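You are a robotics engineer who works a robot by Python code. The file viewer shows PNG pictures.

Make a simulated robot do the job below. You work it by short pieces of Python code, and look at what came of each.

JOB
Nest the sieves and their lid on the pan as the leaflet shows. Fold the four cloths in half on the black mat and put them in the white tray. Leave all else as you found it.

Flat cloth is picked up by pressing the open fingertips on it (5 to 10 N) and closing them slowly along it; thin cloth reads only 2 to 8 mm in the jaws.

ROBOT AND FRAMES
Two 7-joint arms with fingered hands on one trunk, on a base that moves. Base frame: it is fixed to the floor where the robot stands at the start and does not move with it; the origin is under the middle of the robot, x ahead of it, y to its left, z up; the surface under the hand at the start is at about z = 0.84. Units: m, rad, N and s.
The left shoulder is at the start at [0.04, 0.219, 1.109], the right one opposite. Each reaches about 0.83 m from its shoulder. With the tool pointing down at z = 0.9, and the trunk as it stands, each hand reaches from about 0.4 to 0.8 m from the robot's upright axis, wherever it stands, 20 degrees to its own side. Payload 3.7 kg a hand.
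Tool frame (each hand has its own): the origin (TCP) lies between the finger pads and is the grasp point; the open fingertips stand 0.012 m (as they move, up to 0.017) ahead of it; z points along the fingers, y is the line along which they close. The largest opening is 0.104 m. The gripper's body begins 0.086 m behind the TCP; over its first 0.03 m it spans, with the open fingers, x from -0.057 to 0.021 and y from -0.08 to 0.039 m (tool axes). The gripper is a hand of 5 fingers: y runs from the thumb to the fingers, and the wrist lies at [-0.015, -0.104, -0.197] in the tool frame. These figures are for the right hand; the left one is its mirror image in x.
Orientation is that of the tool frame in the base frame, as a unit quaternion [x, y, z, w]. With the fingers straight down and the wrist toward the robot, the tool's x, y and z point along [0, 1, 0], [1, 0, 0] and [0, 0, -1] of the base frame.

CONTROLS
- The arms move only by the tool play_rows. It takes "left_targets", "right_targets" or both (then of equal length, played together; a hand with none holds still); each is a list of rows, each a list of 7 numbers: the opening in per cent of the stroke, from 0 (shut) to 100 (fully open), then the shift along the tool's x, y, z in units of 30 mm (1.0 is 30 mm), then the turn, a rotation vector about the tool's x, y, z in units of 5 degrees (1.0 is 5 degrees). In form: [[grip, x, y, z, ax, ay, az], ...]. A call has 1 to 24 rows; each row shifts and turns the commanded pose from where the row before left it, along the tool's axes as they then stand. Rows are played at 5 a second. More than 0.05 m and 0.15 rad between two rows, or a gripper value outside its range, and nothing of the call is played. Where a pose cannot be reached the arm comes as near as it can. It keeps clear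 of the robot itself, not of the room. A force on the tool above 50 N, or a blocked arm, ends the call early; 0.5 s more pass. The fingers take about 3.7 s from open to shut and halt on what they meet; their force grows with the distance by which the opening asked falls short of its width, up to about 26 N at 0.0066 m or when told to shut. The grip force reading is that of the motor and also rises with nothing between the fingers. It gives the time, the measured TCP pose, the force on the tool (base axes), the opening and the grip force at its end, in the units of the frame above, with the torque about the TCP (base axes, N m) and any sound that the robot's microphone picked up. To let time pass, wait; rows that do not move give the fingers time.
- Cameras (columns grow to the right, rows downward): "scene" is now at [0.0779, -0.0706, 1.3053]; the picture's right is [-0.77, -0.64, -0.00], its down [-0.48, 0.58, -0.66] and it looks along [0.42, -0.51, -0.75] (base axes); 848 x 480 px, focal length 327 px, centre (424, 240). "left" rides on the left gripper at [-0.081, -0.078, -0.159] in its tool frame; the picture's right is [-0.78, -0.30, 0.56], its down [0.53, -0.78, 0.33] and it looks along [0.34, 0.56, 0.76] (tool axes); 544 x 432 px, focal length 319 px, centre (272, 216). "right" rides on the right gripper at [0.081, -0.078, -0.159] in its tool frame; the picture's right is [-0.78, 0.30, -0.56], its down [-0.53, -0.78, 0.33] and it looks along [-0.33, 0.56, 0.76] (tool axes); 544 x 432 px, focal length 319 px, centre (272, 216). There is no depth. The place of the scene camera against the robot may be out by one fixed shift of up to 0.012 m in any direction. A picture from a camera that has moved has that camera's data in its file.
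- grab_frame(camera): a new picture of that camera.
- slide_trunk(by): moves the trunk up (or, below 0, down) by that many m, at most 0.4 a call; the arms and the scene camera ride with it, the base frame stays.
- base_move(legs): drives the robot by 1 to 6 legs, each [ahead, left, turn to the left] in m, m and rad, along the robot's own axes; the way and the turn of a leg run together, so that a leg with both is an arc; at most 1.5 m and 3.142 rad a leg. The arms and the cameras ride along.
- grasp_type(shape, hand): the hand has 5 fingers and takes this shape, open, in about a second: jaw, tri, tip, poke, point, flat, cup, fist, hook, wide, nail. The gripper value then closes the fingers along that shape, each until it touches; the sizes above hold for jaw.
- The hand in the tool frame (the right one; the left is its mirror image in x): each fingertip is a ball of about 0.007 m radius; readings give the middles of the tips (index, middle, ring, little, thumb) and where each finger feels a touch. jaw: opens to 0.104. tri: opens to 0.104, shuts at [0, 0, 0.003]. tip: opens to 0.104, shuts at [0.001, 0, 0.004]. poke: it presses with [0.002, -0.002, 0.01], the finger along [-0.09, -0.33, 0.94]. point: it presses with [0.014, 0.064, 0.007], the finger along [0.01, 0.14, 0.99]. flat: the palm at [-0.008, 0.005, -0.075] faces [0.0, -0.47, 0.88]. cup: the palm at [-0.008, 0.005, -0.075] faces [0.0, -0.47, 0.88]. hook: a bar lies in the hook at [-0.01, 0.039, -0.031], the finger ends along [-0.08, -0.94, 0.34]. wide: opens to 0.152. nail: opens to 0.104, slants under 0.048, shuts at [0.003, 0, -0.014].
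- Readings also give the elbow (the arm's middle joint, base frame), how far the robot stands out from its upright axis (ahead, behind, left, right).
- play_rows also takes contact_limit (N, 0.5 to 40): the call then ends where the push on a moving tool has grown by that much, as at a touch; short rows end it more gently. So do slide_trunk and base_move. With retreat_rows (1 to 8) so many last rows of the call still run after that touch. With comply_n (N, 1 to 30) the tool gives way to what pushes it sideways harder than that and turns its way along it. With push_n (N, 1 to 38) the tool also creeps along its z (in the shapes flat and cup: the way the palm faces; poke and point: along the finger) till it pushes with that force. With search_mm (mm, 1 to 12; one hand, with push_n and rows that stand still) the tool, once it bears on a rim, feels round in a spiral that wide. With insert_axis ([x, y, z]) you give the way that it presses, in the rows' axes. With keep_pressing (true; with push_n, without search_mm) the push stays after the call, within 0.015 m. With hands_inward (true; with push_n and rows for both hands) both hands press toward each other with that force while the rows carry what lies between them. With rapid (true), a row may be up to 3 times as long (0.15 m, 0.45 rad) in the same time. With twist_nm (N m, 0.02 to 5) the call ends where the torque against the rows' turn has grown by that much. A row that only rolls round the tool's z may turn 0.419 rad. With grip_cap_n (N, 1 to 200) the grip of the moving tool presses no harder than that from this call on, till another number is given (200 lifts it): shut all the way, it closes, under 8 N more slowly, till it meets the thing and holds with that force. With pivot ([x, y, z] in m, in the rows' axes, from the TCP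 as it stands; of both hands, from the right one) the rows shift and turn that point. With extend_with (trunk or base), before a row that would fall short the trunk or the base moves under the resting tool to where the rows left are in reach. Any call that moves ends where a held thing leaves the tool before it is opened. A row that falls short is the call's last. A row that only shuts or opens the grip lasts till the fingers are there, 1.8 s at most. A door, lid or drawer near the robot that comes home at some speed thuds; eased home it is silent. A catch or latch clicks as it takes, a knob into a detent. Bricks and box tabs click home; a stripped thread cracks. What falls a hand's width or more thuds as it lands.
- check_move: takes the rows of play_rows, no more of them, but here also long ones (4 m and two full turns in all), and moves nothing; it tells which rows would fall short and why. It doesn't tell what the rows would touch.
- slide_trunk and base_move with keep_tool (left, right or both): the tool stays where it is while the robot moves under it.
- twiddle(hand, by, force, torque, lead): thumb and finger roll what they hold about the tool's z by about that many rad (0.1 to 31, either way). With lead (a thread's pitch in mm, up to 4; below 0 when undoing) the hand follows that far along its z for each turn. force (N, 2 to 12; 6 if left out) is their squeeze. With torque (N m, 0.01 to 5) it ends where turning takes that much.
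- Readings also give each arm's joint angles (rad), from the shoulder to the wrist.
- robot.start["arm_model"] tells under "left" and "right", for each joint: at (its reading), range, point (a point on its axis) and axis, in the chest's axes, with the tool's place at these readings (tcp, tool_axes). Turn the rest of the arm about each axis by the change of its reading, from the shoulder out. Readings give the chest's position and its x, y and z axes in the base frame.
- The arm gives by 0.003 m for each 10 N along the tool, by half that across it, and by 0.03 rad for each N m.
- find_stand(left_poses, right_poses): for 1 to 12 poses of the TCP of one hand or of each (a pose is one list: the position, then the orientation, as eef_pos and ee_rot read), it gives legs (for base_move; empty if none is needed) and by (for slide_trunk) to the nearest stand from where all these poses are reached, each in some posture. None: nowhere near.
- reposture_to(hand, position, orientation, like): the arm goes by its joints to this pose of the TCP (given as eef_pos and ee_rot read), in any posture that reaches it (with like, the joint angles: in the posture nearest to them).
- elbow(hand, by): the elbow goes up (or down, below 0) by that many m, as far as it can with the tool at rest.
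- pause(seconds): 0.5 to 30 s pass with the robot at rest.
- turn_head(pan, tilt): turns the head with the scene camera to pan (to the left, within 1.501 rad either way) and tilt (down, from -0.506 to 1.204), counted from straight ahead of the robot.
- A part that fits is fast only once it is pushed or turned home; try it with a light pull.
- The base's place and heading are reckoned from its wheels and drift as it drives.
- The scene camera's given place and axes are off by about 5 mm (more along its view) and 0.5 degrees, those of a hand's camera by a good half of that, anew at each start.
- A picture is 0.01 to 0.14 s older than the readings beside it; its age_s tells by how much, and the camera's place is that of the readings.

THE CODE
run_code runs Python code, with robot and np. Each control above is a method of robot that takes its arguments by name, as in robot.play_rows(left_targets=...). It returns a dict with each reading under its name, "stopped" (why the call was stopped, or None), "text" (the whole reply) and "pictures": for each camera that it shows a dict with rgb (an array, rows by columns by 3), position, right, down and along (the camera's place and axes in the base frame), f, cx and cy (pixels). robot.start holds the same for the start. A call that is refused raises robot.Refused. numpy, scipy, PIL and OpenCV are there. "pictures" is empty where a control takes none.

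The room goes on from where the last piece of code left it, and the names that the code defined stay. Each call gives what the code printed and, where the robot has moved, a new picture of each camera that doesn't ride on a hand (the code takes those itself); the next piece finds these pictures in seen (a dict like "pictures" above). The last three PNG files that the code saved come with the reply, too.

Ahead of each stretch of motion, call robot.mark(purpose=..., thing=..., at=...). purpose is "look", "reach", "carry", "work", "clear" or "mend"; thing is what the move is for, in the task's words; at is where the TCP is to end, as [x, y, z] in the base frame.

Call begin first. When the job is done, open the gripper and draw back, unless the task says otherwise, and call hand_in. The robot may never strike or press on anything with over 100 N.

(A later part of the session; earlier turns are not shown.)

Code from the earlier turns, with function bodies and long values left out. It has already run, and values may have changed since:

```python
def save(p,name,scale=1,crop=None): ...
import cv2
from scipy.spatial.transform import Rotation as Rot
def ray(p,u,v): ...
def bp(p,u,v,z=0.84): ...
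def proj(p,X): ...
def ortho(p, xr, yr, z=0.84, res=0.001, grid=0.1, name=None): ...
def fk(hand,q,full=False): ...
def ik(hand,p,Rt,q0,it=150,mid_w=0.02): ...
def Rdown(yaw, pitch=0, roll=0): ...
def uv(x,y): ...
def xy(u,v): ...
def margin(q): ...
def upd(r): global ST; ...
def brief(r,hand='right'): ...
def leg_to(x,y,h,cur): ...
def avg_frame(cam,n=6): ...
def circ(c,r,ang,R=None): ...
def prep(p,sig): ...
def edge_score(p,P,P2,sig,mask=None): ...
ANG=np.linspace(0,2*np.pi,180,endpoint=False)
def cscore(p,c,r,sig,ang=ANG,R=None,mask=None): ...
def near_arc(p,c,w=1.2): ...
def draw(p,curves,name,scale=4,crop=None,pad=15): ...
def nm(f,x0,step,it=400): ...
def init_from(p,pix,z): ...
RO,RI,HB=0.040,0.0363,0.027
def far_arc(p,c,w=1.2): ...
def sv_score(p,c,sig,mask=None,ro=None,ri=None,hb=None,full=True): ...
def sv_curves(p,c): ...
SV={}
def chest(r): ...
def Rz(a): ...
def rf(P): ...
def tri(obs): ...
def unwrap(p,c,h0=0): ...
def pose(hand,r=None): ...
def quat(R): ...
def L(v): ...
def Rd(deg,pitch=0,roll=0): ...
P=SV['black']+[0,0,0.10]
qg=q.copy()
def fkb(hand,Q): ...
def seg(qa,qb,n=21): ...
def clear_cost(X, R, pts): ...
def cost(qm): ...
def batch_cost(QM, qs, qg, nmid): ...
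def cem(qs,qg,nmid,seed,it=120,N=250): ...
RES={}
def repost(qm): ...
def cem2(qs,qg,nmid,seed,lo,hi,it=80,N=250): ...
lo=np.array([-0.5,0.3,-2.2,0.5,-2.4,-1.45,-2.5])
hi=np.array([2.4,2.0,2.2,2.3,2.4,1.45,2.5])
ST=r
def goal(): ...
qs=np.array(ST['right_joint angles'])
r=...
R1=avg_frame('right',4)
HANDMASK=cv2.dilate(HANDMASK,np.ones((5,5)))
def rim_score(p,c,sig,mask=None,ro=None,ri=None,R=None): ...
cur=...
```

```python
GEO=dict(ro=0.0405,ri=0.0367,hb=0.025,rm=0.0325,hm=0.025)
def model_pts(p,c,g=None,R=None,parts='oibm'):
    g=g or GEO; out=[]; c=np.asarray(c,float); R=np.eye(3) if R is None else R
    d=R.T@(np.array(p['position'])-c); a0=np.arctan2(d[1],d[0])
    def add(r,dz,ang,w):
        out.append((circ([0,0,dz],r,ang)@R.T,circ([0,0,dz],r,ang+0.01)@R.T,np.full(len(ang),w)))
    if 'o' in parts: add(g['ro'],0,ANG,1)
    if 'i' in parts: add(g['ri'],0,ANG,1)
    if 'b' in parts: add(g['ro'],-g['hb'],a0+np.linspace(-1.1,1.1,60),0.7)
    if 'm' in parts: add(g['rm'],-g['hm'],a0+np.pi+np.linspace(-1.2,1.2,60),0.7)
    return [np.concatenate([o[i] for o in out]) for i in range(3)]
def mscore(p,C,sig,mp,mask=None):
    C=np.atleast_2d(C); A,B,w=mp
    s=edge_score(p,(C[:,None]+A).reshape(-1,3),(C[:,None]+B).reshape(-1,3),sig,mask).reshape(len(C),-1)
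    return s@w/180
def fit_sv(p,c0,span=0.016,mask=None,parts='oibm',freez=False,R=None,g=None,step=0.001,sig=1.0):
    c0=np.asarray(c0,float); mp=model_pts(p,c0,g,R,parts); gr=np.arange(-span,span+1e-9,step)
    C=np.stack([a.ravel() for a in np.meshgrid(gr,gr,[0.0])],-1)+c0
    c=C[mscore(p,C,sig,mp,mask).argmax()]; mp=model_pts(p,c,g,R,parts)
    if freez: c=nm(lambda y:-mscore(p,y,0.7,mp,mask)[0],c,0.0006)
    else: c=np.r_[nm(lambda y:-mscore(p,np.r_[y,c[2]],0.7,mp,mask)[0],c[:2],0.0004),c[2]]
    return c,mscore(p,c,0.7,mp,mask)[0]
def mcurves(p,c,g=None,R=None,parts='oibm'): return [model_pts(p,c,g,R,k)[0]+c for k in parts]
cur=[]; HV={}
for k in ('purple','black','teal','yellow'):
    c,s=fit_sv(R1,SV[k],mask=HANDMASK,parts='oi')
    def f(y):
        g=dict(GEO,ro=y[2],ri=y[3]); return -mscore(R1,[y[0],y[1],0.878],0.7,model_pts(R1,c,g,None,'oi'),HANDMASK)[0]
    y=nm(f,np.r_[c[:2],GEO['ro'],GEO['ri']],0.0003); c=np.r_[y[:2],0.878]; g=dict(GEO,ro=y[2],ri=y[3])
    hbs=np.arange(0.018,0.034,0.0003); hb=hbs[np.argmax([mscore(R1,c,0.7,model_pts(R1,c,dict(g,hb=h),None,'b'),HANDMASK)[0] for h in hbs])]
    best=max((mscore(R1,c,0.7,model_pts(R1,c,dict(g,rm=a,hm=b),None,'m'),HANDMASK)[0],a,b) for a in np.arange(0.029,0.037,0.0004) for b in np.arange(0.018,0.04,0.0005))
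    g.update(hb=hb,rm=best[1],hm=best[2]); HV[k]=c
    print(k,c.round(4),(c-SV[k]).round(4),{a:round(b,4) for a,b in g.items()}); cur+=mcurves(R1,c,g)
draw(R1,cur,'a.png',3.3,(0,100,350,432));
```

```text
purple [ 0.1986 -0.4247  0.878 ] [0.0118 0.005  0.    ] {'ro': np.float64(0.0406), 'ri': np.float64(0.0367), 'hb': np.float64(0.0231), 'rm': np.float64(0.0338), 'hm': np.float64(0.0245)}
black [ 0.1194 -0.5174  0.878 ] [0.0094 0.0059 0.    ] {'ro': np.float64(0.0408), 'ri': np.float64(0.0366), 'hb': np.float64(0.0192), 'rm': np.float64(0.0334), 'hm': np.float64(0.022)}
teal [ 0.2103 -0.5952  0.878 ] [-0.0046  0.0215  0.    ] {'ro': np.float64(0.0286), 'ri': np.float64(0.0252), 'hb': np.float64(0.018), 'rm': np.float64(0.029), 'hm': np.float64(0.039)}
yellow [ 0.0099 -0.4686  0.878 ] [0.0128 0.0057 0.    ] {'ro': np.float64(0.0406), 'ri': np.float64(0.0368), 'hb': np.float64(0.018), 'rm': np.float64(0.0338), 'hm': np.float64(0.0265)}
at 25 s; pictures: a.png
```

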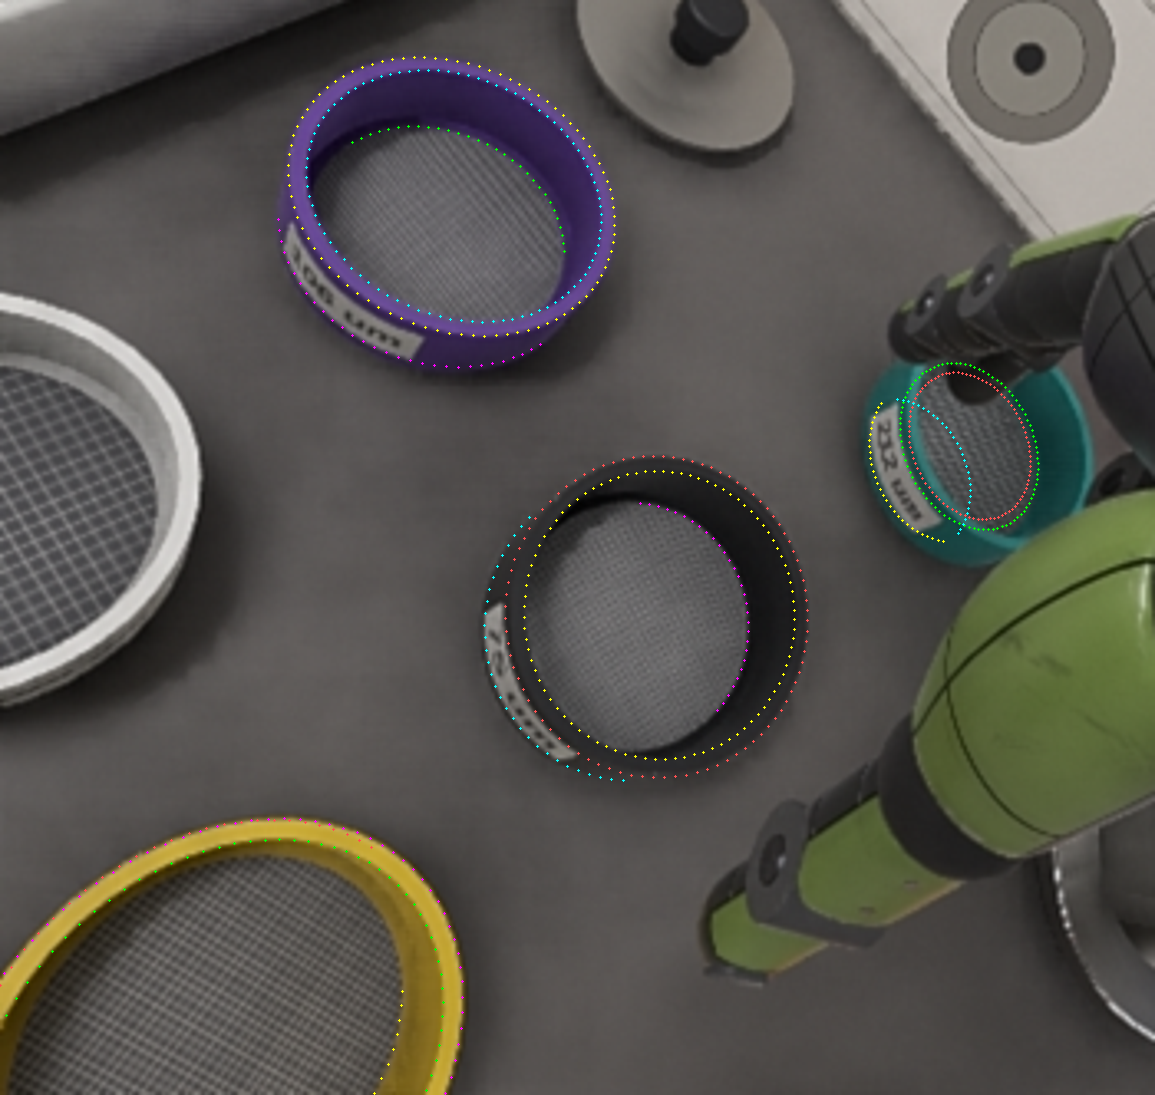

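```python
from scipy.spatial.transform import Slerp
GRIP={'left':100,'right':100}
def dense(p0,R0_,wps,blend=0.04):
    # wps: list of (pos,R). polyline with rounded corners; returns dense pos and rot
    Ps=[np.asarray(p0,float)]+[np.asarray(w[0],float) for w in wps]; Rs=[R0_]+[w[1] for w in wps]
    rot=Rot.from_matrix(np.array(Rs)); ang=[(rot[i].inv()*rot[i+1]).magnitude() for i in range(len(wps))]
    ln=[max(np.linalg.norm(Ps[i+1]-Ps[i]),ang[i]/3.0,1e-5) for i in range(len(wps))]
    S=np.r_[0,np.cumsum(ln)]; s=np.linspace(0,S[-1],600)
    X=np.stack([np.interp(s,S,[p[k] for p in Ps]) for k in range(3)],-1)
    for i in range(1,len(wps)):
        b=min(blend,ln[i-1]*0.5,ln[i]*0.5); m=np.abs(s-S[i])<b
        if m.any():
            t=((s[m]-S[i]+b)/(2*b))[:,None]; A=Ps[i]+(Ps[i-1]-Ps[i])*b/ln[i-1]; C=Ps[i]+(Ps[i+1]-Ps[i])*b/ln[i]
            X[m]=(1-t)**2*A+2*t*(1-t)*Ps[i]+t**2*C
    return s,X,Slerp(S,rot),S
def sample(p0,R0_,wps,step=0.04,blend=0.04,n=None):
    s,X,sl,S=dense(p0,R0_,wps,blend); T=s[-1]
    if n is None:
        n=max(1,int(np.ceil(T/step)))
        if n>=3: n+=2
    w=np.ones(n)
    if n>=5: w[0]=w[-1]=0.3; w[1]=w[-2]=0.7
    elif n>=3: w[0]=w[-1]=0.6
    ss=np.clip(np.cumsum(w)/w.sum()*T,0,T)
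    return np.stack([np.interp(ss,s,X[:,k]) for k in range(3)],-1),sl(ss).as_matrix(),ss/T
def to_rows(p0,R0_,Xs,Rs,grips):
    rows=[]; p=np.array(p0); R=R0_
    for x,Rn,g in zip(Xs,Rs,grips):
        rows.append([float(g)]+L(R.T@(x-p)/0.03)+L(np.degrees(Rot.from_matrix(R.T@Rn).as_rotvec())/5)); p=x; R=Rn
    return rows
def mkrows(hand,wps,grip=None,step=0.04,blend=0.04,n=None):
    p0,R0_=pose(hand); Xs,Rs,fr=sample(p0,R0_,wps,step,blend,n)
    g=GRIP[hand] if grip is None else grip
    gs=[g(f) for f in fr] if callable(g) else [g]*len(Xs)
    return to_rows(p0,R0_,Xs,Rs,gs)
def play(hand,rows,**kw):
    for i in range(0,len(rows),24):
        r=upd(robot.play_rows(**{hand+'_targets':rows[i:i+24]},**kw)); GRIP[hand]=rows[i:i+24][-1][0]
        if r['stopped']: break
    return r
def go(hand,wps,grip=None,step=0.04,blend=0.04,n=None,check=True,**kw):
    rows=mkrows(hand,wps,grip,step,blend,n)
    if check:
        c=robot.check_move(**{hand+'_targets':rows[:24]})
        globals()['LASTCHECK']=c
        if 'short' in c['text'] and 'no row' not in c['text'].lower(): print('CHECK:',c['text'])
    r=play(hand,rows,**kw); brief(r,hand); return r
ST=r
tgt=HV['black'].copy(); tgt[2]=0.905
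rows=mkrows('right',[(tgt,Rd(20))],step=0.03); print(rows)
c=robot.check_move(right_targets=rows); print(c)
robot.mark(purpose='reach',thing='black sieve',at=L(tgt-[0,0,0.035]))
r=play('right',rows); brief(r)
R2=avg_frame('right',4); save(R2,'r.png',2)
```

```text
[[100.0, 0.02226, 0.03043, 0.24225, -0.00324, 0.00014, 0.00493], [100.0, 0.05197, 0.07081, 0.56526, -0.00756, 0.00032, 0.01149], [100.0, 0.07432, 0.10055, 0.80758, -0.01079, 0.00046, 0.01642], [100.0, 0.0521, 0.06978, 0.56538, -0.00756, 0.00032, 0.01149], [100.0, 0.02235, 0.02972, 0.24232, -0.00324, 0.00014, 0.00493]]
{'stopped': None, 'text': 'every row is in reach\nright fingertips at the last pose, as now bent (base frame): [[0.178, -0.514, 0.902], [0.178, -0.531, 0.901], [0.11, -0.542, 0.96], [0.107, -0.552, 0.966], [0.06, -0.512, 0.903]]', 'every row is in reach': '', 'right fingertips at the last pose, as now bent (base frame)': [[0.178, -0.514, 0.902], [0.178, -0.531, 0.901], [0.11, -0.542, 0.96], [0.107, -0.552, 0.966], [0.06, -0.512, 0.903]], 'pictures': {}}
t 26.6 stop None | pos [0.1195, -0.5178, 0.9046] F [-0.1, 0.1, -0.3] T [-0.02, -0.03, -0.01] open 0.1021 ff 0.1
at 27 s; pictures: scene, r.png
```

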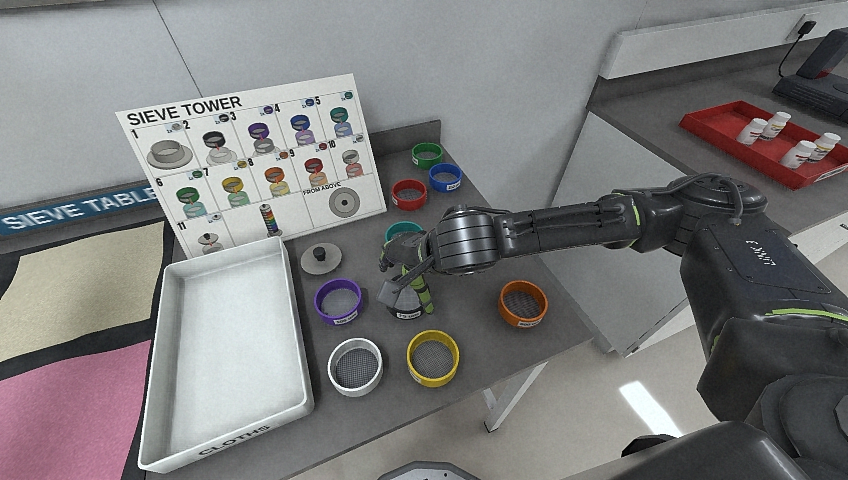

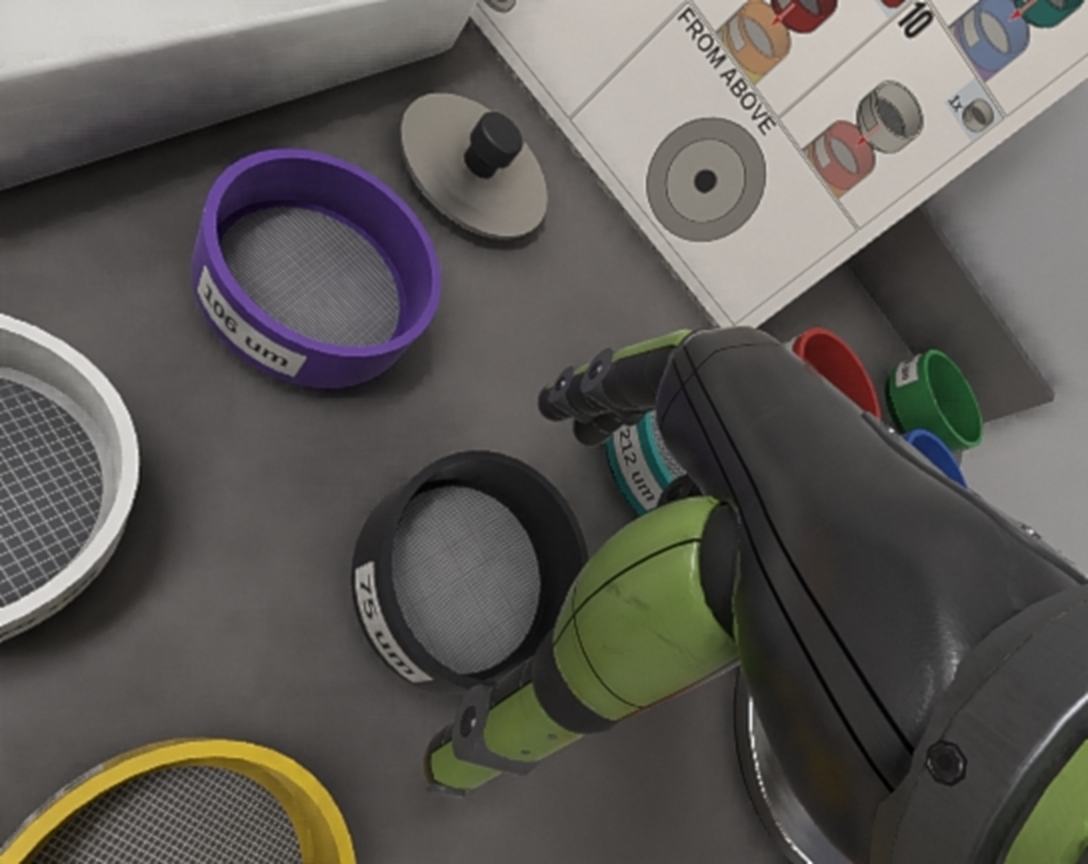

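```python
def fit_free(p,c0,parts='oi',mask=None,span=0.008):
    c,s=fit_sv(p,c0,span,mask,parts)
    def f(y):
        g=dict(GEO,ro=y[2],ri=y[3]); return -mscore(p,[y[0],y[1],c0[2]],0.7,model_pts(p,c,g,None,parts),mask)[0]
    return nm(f,np.r_[c[:2],GEO['ro'],GEO['ri']],0.0003)
def tri_c(views):
    A=np.zeros((3,3)); b=np.zeros(3)
    for p,c in views:
        o=np.array(p['position']); d=c-o; d/=np.linalg.norm(d); M=np.eye(3)-np.outer(d,d); A+=M; b+=M@o
    return np.linalg.solve(A,b)
for k in ('purple','black','yellow'):
    V=[];rr=[]
    for p in (R1,R2):
        y=fit_free(p,HV[k],mask=HANDMASK); V.append((p,np.r_[y[:2],0.878])); rr.append(y[2:]); print(k,y.round(4))
    X=tri_c(V); h=np.array([p['position'][2] for p in (R1,R2)])
    rs=np.array(rr)/(h-0.878)[:,None]; m=rs.mean(1); zs=(m[1]*h[1]-m[0]*h[0])/(m[1]-m[0])
    print('  tri',X.round(4),'radii',(rs*(h-X[2])[:,None]).round(4).tolist(),'z by size',zs.round(4))
# hand camera check against fingertips
p,R=pose('right'); tips=p+np.array(ST['right_fingertips'])@R.T
draw(R2,[circ(t,0.007,ANG[::2],np.c_[R2['right'],R2['down'],R2['along']]) for t in tips[[0,1,4]]]+mcurves(R2,HV['black'],parts='oi'),'a.png',5);
```

```text
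purple [ 0.1986 -0.4247  0.0406  0.0367]
purple [ 0.1978 -0.4256  0.0401  0.0362]
  tri [ 0.2004 -0.4251  0.8749] radii [[0.0411, 0.0371], [0.0407, 0.0368]] z by size 0.8695
black [ 0.1194 -0.5174  0.0408  0.0366]
black [ 0.12   -0.5173  0.0398  0.0364]
  tri [ 0.1194 -0.517   0.8787] radii [[0.0407, 0.0365], [0.0396, 0.0362]] z by size 0.8671
yellow [ 0.0099 -0.4686  0.0406  0.0368]
yellow [ 0.0116 -0.4686  0.0399  0.0362]
  tri [ 0.0093 -0.4702  0.8685] radii [[0.0421, 0.0381], [0.042, 0.0381]] z by size 0.867
at 27 s; pictures: a.png
```

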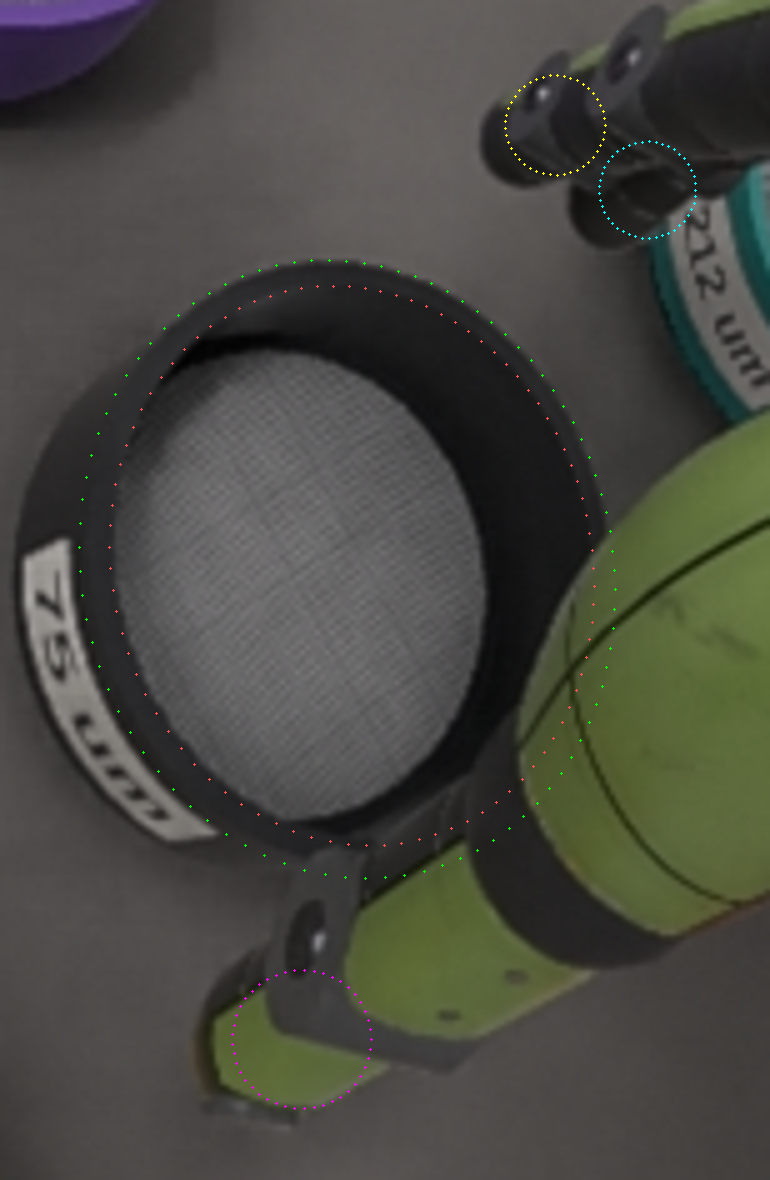

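```python
def go(hand,wps,grip=None,step=0.04,blend=0.04,n=None,check=True,**kw):
    rows=mkrows(hand,wps,grip,step,blend,n)
    if check:
        c=robot.check_move(**{hand+'_targets':rows[:24]})
        if 'every row is in reach' not in c['text']:
            print('CHECK:',c['text']); raise RuntimeError('out of reach')
    r=play(hand,rows,**kw); brief(r,hand); return r
def grip(hand,g,n=1,**kw):
    r=play(hand,[[g,0,0,0,0,0,0]]*n,**kw); brief(r,hand); return r
ZR=0.872; ZG=0.865
tgt=np.array([0.1218,-0.5198,ZG])
r=go('right',[(tgt,Rd(20))],step=0.025)
R3=avg_frame('right',4); save(R3,'a.png',2)
r=grip('right',0,grip_cap_n=12); print(r['text'])
R4=avg_frame('right',4); save(R4,'b.png',2)
```

```text
t 27.5 stop None | pos [0.1217, -0.5193, 0.8657] F [0.2, -0.2, 0.3] T [0.01, 0.03, 0.01] open 0.1021 ff 0.1
t 29.2 stop None | pos [0.1214, -0.519, 0.8652] F [0.1, 0.1, 0.3] T [-0.02, 0.01, -0.01] open 0.0777 ff 11.6
clock: 29.2
left_eef_pos: [0.4331, -0.0464, 1.1281]
left_ee_rot: [0.719, 0.695, -0.002, -0.004]
left_contact_force: [0.4, -0.3, 0.2]
left_mean force: [0.29, -0.08, 0.32]
left_wrist_torque: [0.04, 0.06, 0.01]
left_opening: 0.1038
left_finger_force: 0.0
left_shape: jaw
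left_fingertips: [[-0.0064, 0.0582, 0.003], [0.0111, 0.0587, 0.0039], [0.0288, 0.0599, 0.0004], [0.0429, 0.0566, -0.0192], [0.0, -0.0595, 0.0021]]
left_joint angles: [1.834, 1.285, -1.44, 1.658, 1.237, -1.48, 0.737]
left_elbow: [0.1311, 0.1599, 1.2189]
right_eef_pos: [0.1214, -0.519, 0.8652]
right_ee_rot: [0.736, 0.678, -0.001, 0.002]
right_contact_force: [0.1, 0.1, 0.3]
right_mean force: [-0.01, 0.11, 0.07]
right_wrist_torque: [-0.02, 0.01, -0.01]
right_opening: 0.0777
right_finger_force: 11.6
right_shape: tri
right_fingertips: [[0.0096, 0.0448, 0.0031], [-0.0084, 0.0465, 0.004], [-0.0248, -0.0066, -0.0595], [-0.0364, -0.0082, -0.066], [0.0006, -0.0444, 0.0032]]
right_touch: [[0.0076, 0.0403, 0.0042], [-0.0091, 0.0411, 0.0041], -, -, [0.0004, -0.0406, 0.0031]]
right_joint angles: [1.15, 0.81, -1.559, 2.173, 0.574, -1.189, 1.161]
right_elbow: [-0.1729, -0.749, 1.0931]
right joints allow a turn about the tool's z of: [1.92, -3.84]
trunk travel left (down, up): [-0.425, 0.046]
robot x, y, heading: [-0.2193, -0.2496, -0.434]
stands out: [0.57, 0.33, 0.58, 0.5]
chest position: [-0.2158, -0.248, 1.1876]
chest axes: [[0.9062, -0.4229, -0.0018], [0.4229, 0.9062, -0.0011], [0.0021, 0.0002, 1.0]]
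head pan, tilt: [-0.349, 0.848]
at 29 s; pictures: scene, a.png, b.png
```

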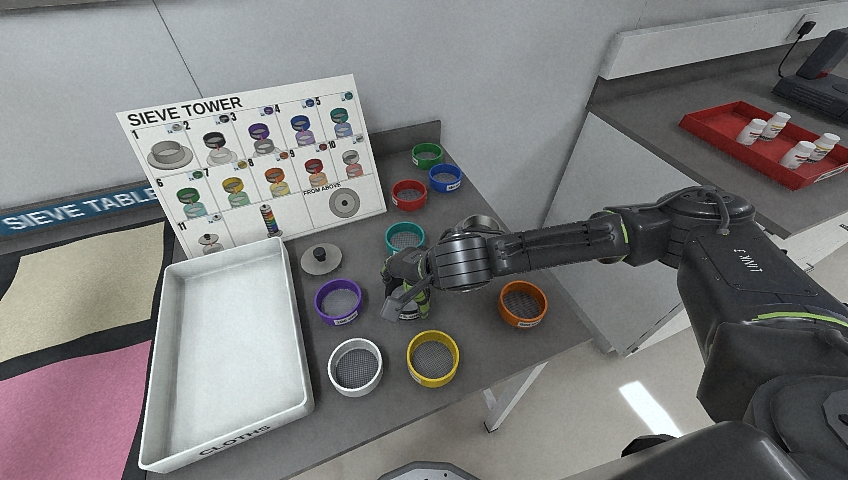

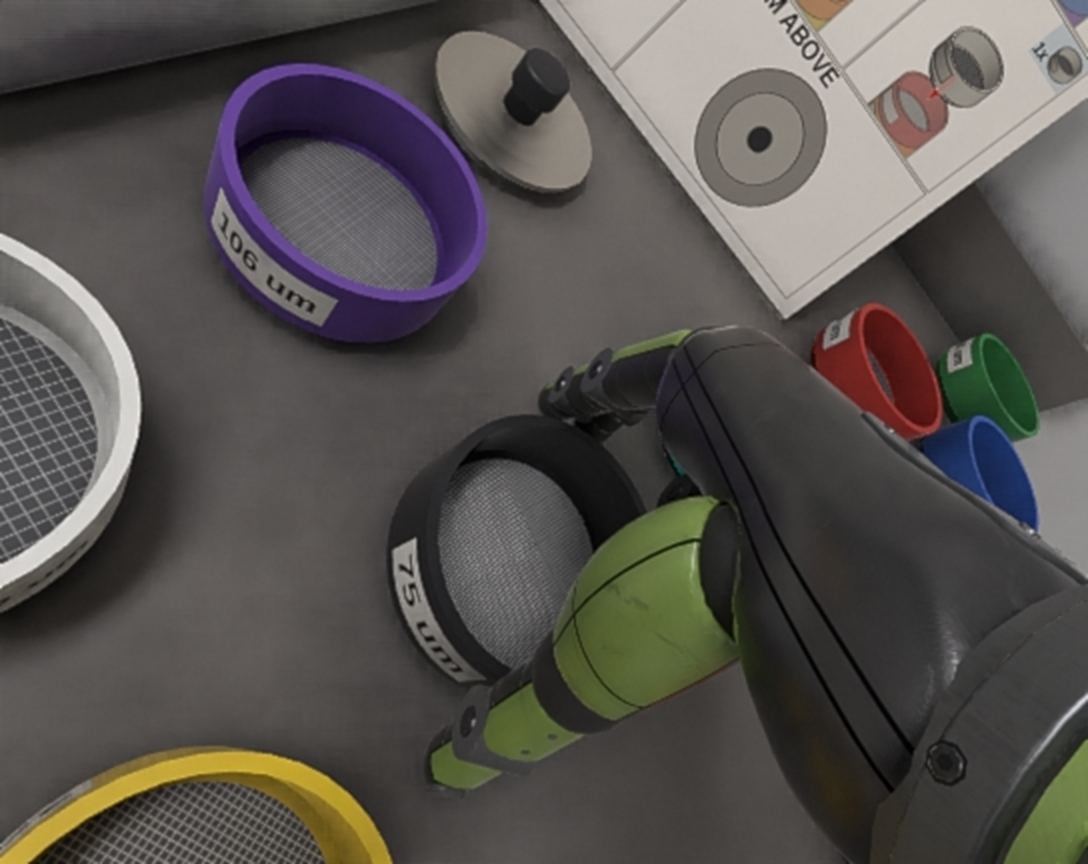

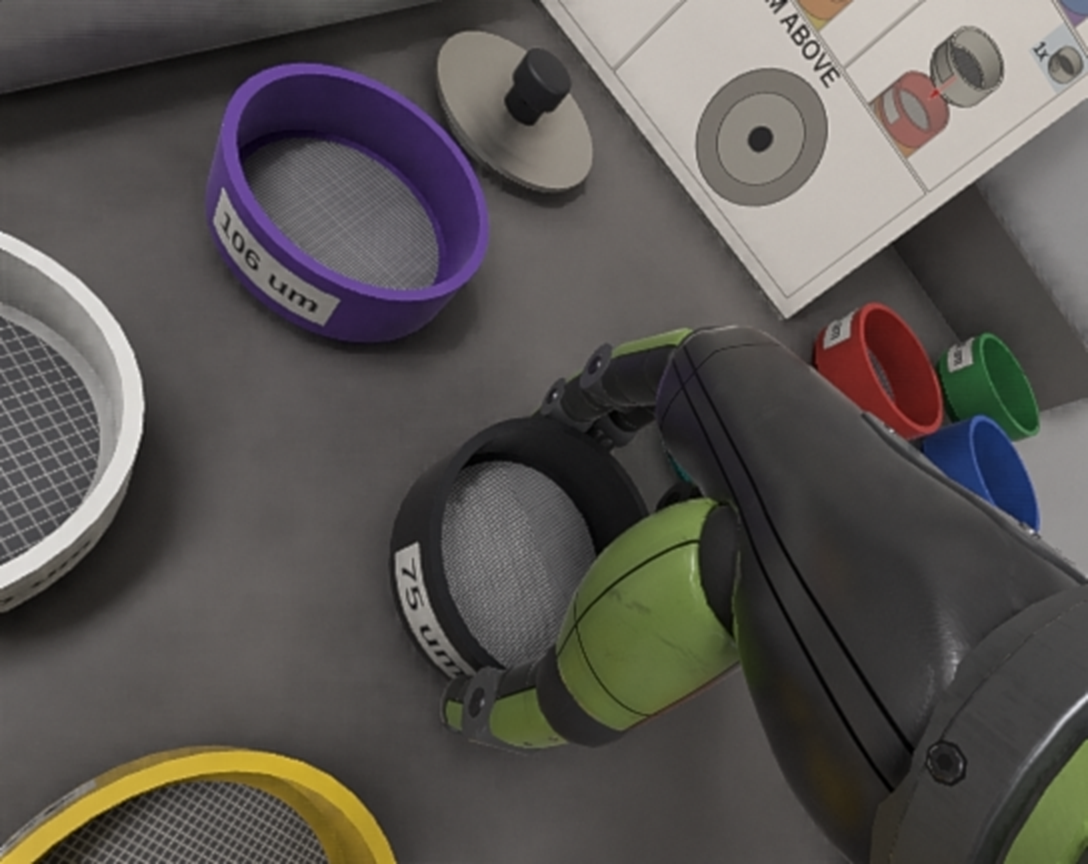

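```python
GEO=dict(ro=0.0412,ri=0.0373,hb=0.0243,rm=0.0343,hm=0.0255)
HELDMASK=np.zeros((432,544),np.float32)
cv2.fillPoly(HELDMASK,[np.array([(270,205),(276,187),(300,172),(345,162),(380,160),(440,205),(544,285),(544,432),(420,432),(385,385),(368,335),(320,365),(295,377),(235,375),(218,360),(222,340),(262,328),(276,320),(286,280),(312,255),(330,245),(326,218),(306,226),(290,212)],np.int32)],1.0)
HELDMASK=cv2.dilate(HELDMASK,np.ones((3,3)))
pg,Rg=pose('right')
for p,m in ((R1,HANDMASK),(R2,HANDMASK),(R3,HANDMASK)):
    print('purple',fit_sv(p,np.r_[HV['purple'][:2],0.874],0.005,m,'oi',freez=True),'black',fit_sv(p,np.r_[0.1218,-0.5198,0.874],0.005,m,'oim',freez=True))
cb,s=fit_sv(R4,np.r_[0.1218,-0.5198,0.874],0.005,HELDMASK,'oibm',freez=True); print('held',cb,Rg.T@(cb-pg))
draw(R4,mcurves(R4,cb),'a.png',6)
tgt=np.array([0.127,-0.741,0.93])
robot.mark(purpose='carry',thing='black sieve onto the pan',at=[0.127,-0.741,0.895])
r=go('right',[(np.r_[pg[:2],0.935],Rd(16)),(tgt,Rd(-11))],blend=0.035); print(r['right_touch'],r['right_joint angles'])
R5=avg_frame('right',6); save(R5,'b.png',4,(110,180,370,432))
```

```text
purple (array([ 0.20117126, -0.42459395,  0.87388438]), np.float64(19.737589614841177)) black (array([ 0.12033982, -0.51840051,  0.87546473]), np.float64(16.953269415754775))
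purple (array([ 0.20215573, -0.42550863,  0.87265794]), np.float64(19.99890125361369)) black (array([ 0.1218413 , -0.51985837,  0.87315743]), np.float64(11.881122527576292))
purple (array([ 0.20250319, -0.42567392,  0.87245436]), np.float64(21.186287356126)) black (array([ 0.12217961, -0.51987145,  0.87267085]), np.float64(7.192669297263753))
held [ 0.12217371 -0.52097428  0.87123071] [-0.00192946  0.00094236 -0.00602121]
t 32.2 stop None | pos [0.1275, -0.7417, 0.9294] F [-0.2, 0.4, -0.3] T [-0.05, -0.02, -0.02] open 0.0777 ff 12.2
[[0.0083, 0.0401, 0.0033], [-0.0095, 0.0411, 0.0046], None, None, [-0.0004, -0.0398, 0.0036]] [1.272, 1.098, -1.398, 1.906, 0.838, -1.194, 1.117]
at 32 s; pictures: scene, a.png, b.png
```

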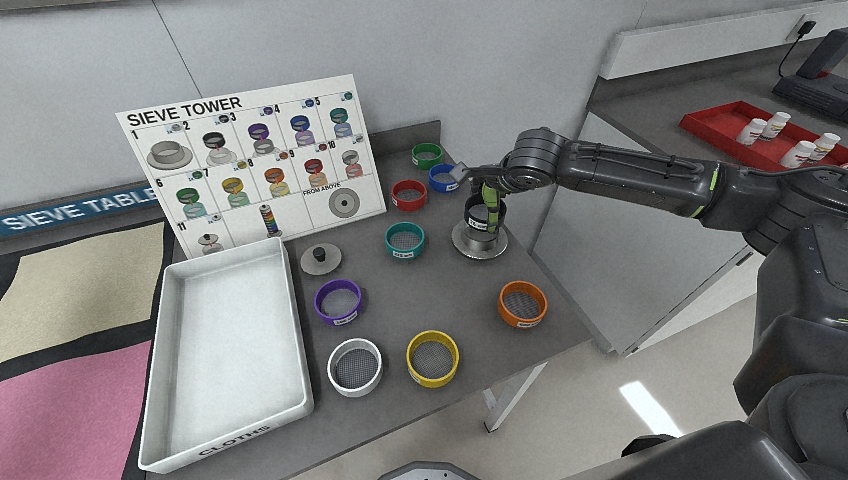

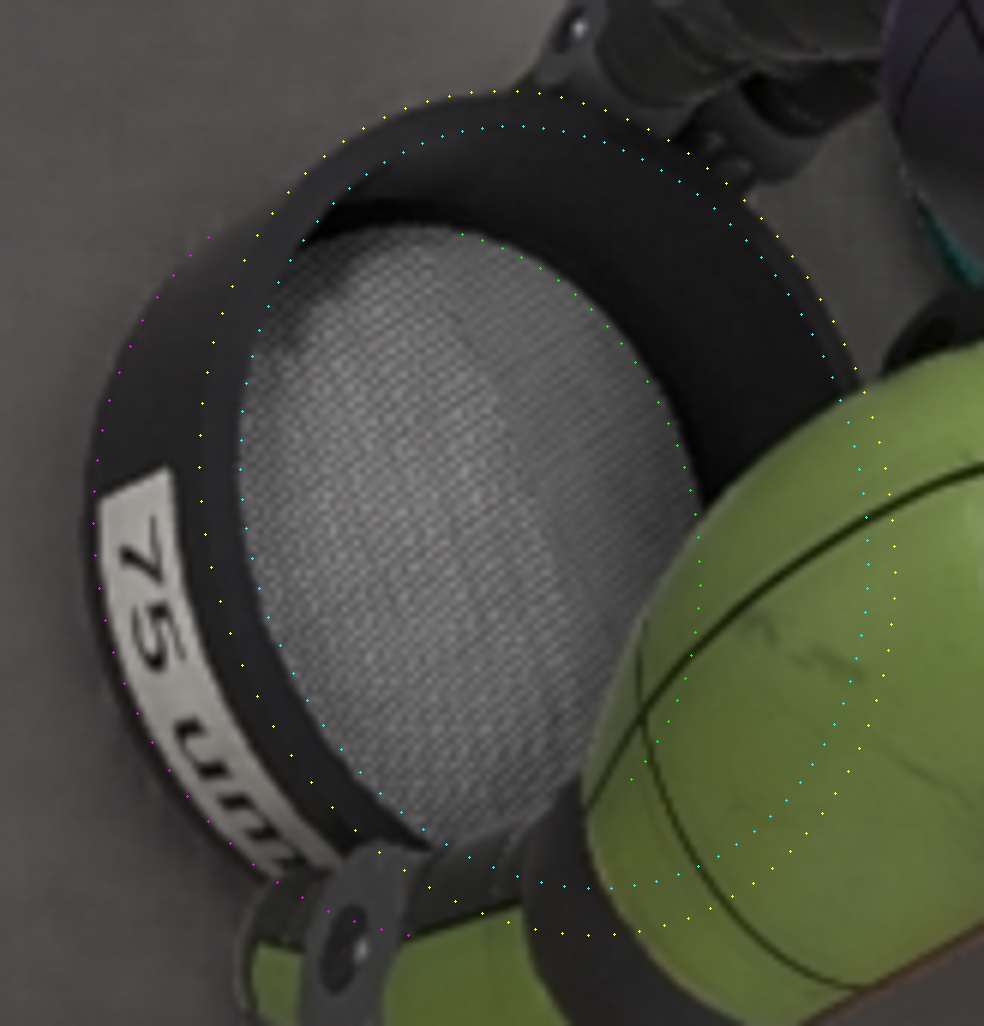

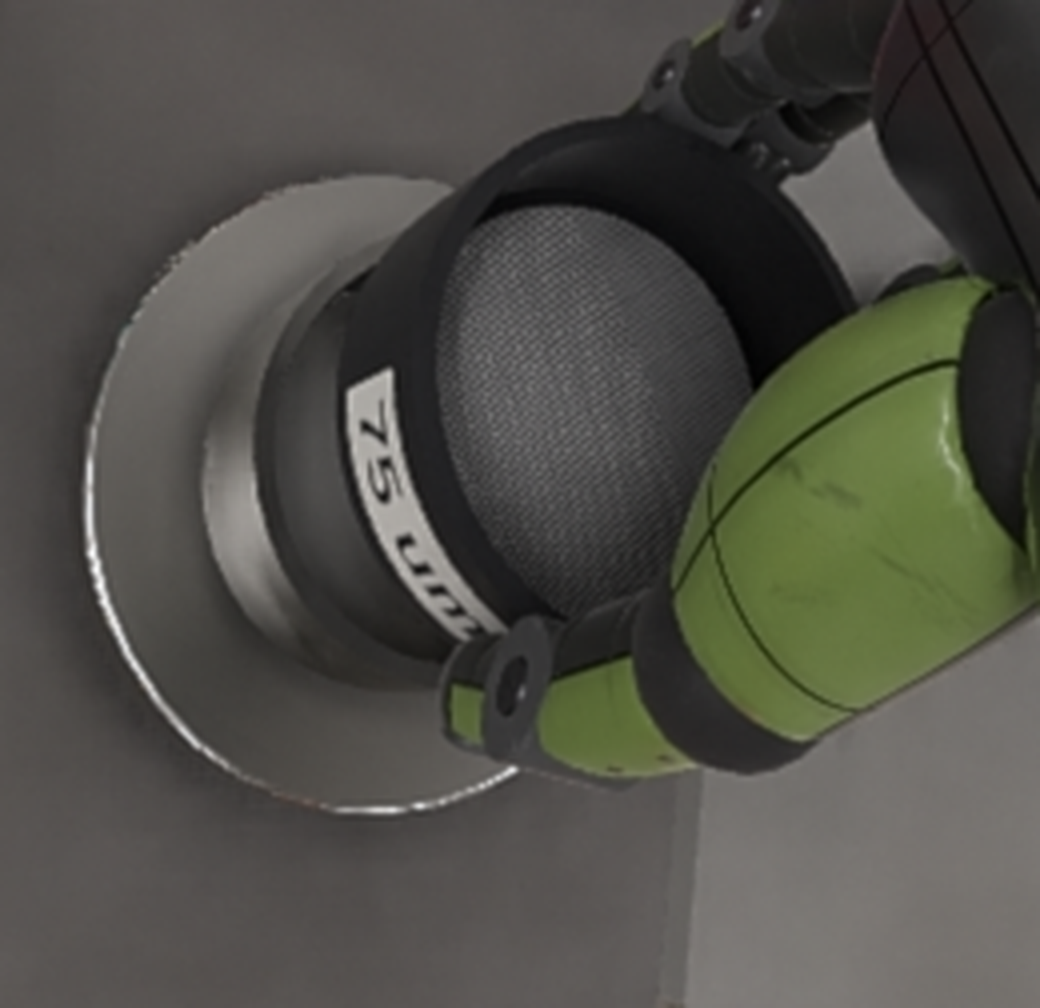

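```python
def hull_mask(p,c,R=None,base=HELDMASK,grow=2):
    R=np.eye(3) if R is None else R
    pts=np.r_[proj(p,circ(c,GEO['ro'],ANG,R)),proj(p,circ(c+R@[0,0,-GEO['hb']-0.001],GEO['ro'],ANG,R))]
    m=np.zeros_like(base); cv2.fillConvexPoly(m,cv2.convexHull(pts.round().astype(np.int32)),1.0)
    return np.maximum(base,cv2.dilate(m,np.ones((2*grow+1,2*grow+1))))
p5,Rr=pose('right')
inh=Rg.T@(cb-pg)
ch,s=fit_sv(R5,p5+Rr@inh,0.004,HELDMASK,'oibm',freez=True); print('held',ch,Rr.T@(ch-p5))
ch2,s=fit_sv(R5,np.r_[ch[:2],p5[2]+0.8725-0.8652],0.004,HELDMASK,'oibm'); print('held fixed z',ch2,Rr.T@(ch2-p5))
M=hull_mask(R5,ch)
zf=0.846
c,rf_=init_from(R5,[(110+88/4,180+500/4),(110+380/4,180+175/4),(110+370/4,180+812/4),(110+200/4,180+745/4),(110+170/4,180+265/4)],zf); print(c,rf_)
y=nm(lambda y:-cscore(R5,[y[0],y[1],zf],y[2],0.8,mask=M),np.r_[c,rf_],0.0004); print('foot',y)
cf=np.r_[y[:2],zf]; na=near_arc(R5,cf,1.3)
rs=np.arange(0.038,0.045,0.0002); print('base r',rs[np.argmax([cscore(R5,cf,a,0.7,na,mask=M) for a in rs])])
zs=np.arange(0.86,0.89,0.0005); sc=[cscore(R5,[cf[0],cf[1],z],GEO['ro'],0.7,na,mask=M)+cscore(R5,[cf[0],cf[1],z],GEO['ri'],0.7,na,mask=M) for z in zs]; zr=zs[np.argmax(sc)]; print('rim z',zr)
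cp_,s=fit_sv(R5,np.r_[cf[:2],zr],0.002,M,'oi',freez=True); print('rim free',cp_)
draw(R5,[circ(cf,y[2],ANG),circ(cf,GEO['ro'],na),circ([cf[0],cf[1],zr],GEO['ro'],ANG),circ([cf[0],cf[1],zr],GEO['ri'],ANG)]+mcurves(R5,ch),'a.png',5.5)
save(R5,'b.png',2)
```

```text
held [ 0.12595034 -0.74320719  0.93558225] [-0.00211918 -0.00036222 -0.00618637]
held fixed z [ 0.12559945 -0.74267216  0.9367    ] [-0.00189057 -0.00095957 -0.00730425]
[ 0.12570515 -0.74231562] 0.0615635773225326
foot [ 0.12533481 -0.74187414  0.06159279]
base r 0.04139999999999998
rim z 0.8739999999999984
rim free [ 0.12539488 -0.74040742  0.87866388]
at 32 s; pictures: a.png, b.png
```

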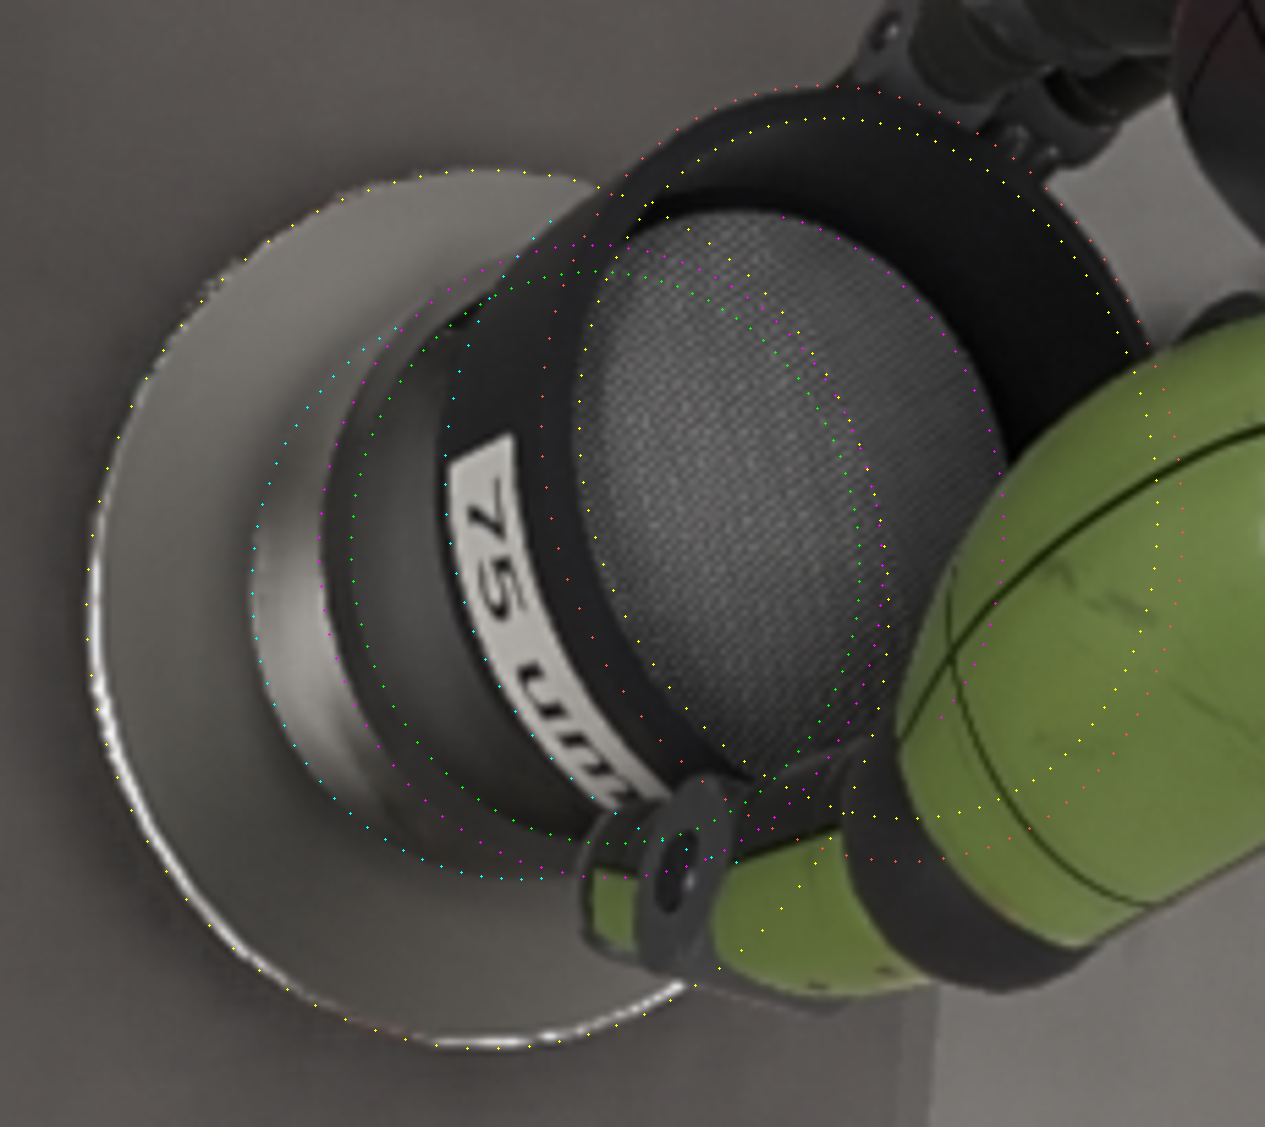

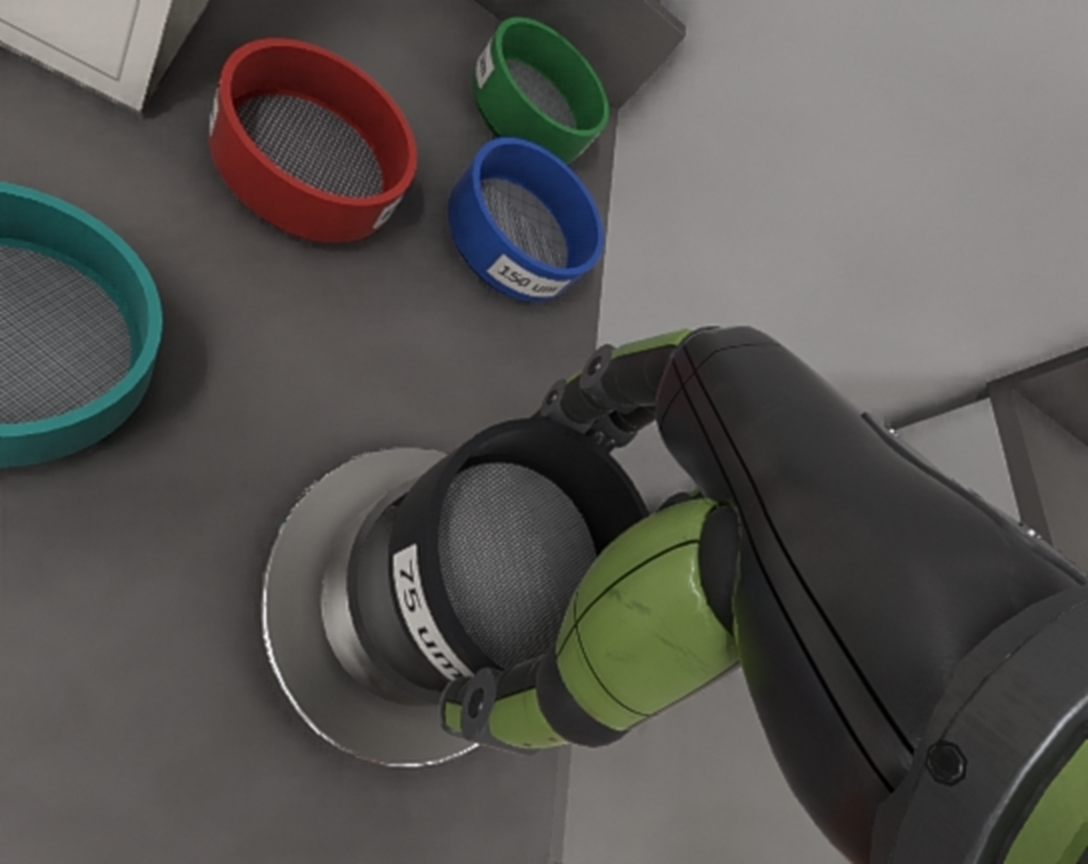

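```python
def lower(hand,xy_,z1,z2,R,lim=3,fine=0.002,coarse=0.005,**kw):
    p0,R0_=pose(hand)
    n1=max(1,int(np.ceil((p0[2]-z1)/coarse))); n2=int(np.ceil((z1-z2)/fine))
    zs=np.r_[np.linspace(p0[2],z1,n1+1)[1:],np.linspace(z1,z2,n2+1)[1:]]
    fr=np.clip((np.arange(len(zs))+1)/max(1,n1-1),0,1)
    Xs=np.c_[p0[:2]+fr[:,None]*(np.asarray(xy_)-p0[:2]),zs]
    Rs=Slerp([0,1],Rot.from_matrix(np.array([R0_,R])))(fr).as_matrix()
    rows=to_rows(p0,R0_,Xs,Rs,[GRIP[hand]]*len(Xs))
    r=play(hand,rows,contact_limit=lim,**kw); brief(r,hand); return r
txy=p5[:2]+[-0.0004,0.0012]
r=lower('right',txy,0.908,0.886,Rr); print(r['text'])
R6=avg_frame('right',6); save(R6,'b.png',4,(110,180,370,432))
S=avg_frame('scene',6); save(S,'a.png',10,(440,180,530,270))
```

```text
t 35.5 stop stopped in row 14 (right hand): the force on the tool changed by as much as was asked; the commanded pose now lies on the row's line, as far along as the tool got | pos [0.127, -0.7397, 0.8972] F [0.2, 0.0, 0.4] T [-0.02, 0.0, 0.0] open 0.0737 ff 12.4
clock: 35.5
left_eef_pos: [0.4328, -0.0471, 1.1283]
left_ee_rot: [0.719, 0.695, -0.002, -0.004]
left_contact_force: [0.3, 0.0, 0.1]
left_wrist_torque: [0.0, 0.05, 0.0]
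left_opening: 0.1038
left_finger_force: 0.0
left_shape: jaw
left_fingertips: [[-0.0064, 0.0582, 0.003], [0.0111, 0.0587, 0.0039], [0.0288, 0.0599, 0.0004], [0.0429, 0.0566, -0.0192], [0.0, -0.0595, 0.0021]]
left_joint angles: [1.834, 1.285, -1.44, 1.658, 1.237, -1.48, 0.737]
left_elbow: [0.1311, 0.1599, 1.2189]
right_eef_pos: [0.127, -0.7397, 0.8972]
right_ee_rot: [0.891, 0.454, 0.001, 0.001]
right_contact_force: [0.2, 0.0, 0.4]
right_wrist_torque: [-0.02, 0.0, 0.0]
right_opening: 0.0737
right_finger_force: 12.4
right_shape: tri
right_fingertips: [[0.0084, 0.044, 0.0041], [-0.0092, 0.045, 0.0039], [-0.0252, -0.004, -0.0651], [-0.0364, -0.0055, -0.0711], [-0.0004, -0.046, 0.0021]]
right_touch: [[0.0073, 0.0401, 0.0039], [-0.0083, 0.0413, 0.0038], -, -, [0.0004, -0.0405, 0.0033]]
right_joint angles: [1.203, 1.082, -1.415, 1.885, 0.763, -1.141, 1.159]
right_elbow: [-0.2468, -0.7749, 1.131]
right joints allow a turn about the tool's z of: [2.269, -3.316]
trunk travel left (down, up): [-0.425, 0.046]
robot x, y, heading: [-0.2193, -0.2496, -0.434]
stands out: [0.59, 0.33, 0.58, 0.56]
chest position: [-0.2162, -0.2487, 1.1877]
chest axes: [[0.9062, -0.4229, -0.0018], [0.4229, 0.9062, -0.0005], [0.0019, -0.0004, 1.0]]
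head pan, tilt: [-0.349, 0.848]
stopped in row 14 (right hand): the force on the tool changed by as much as was asked; the commanded pose now lies on the row's line, as far along as the tool got
at 35 s; pictures: scene, b.png, a.png
```

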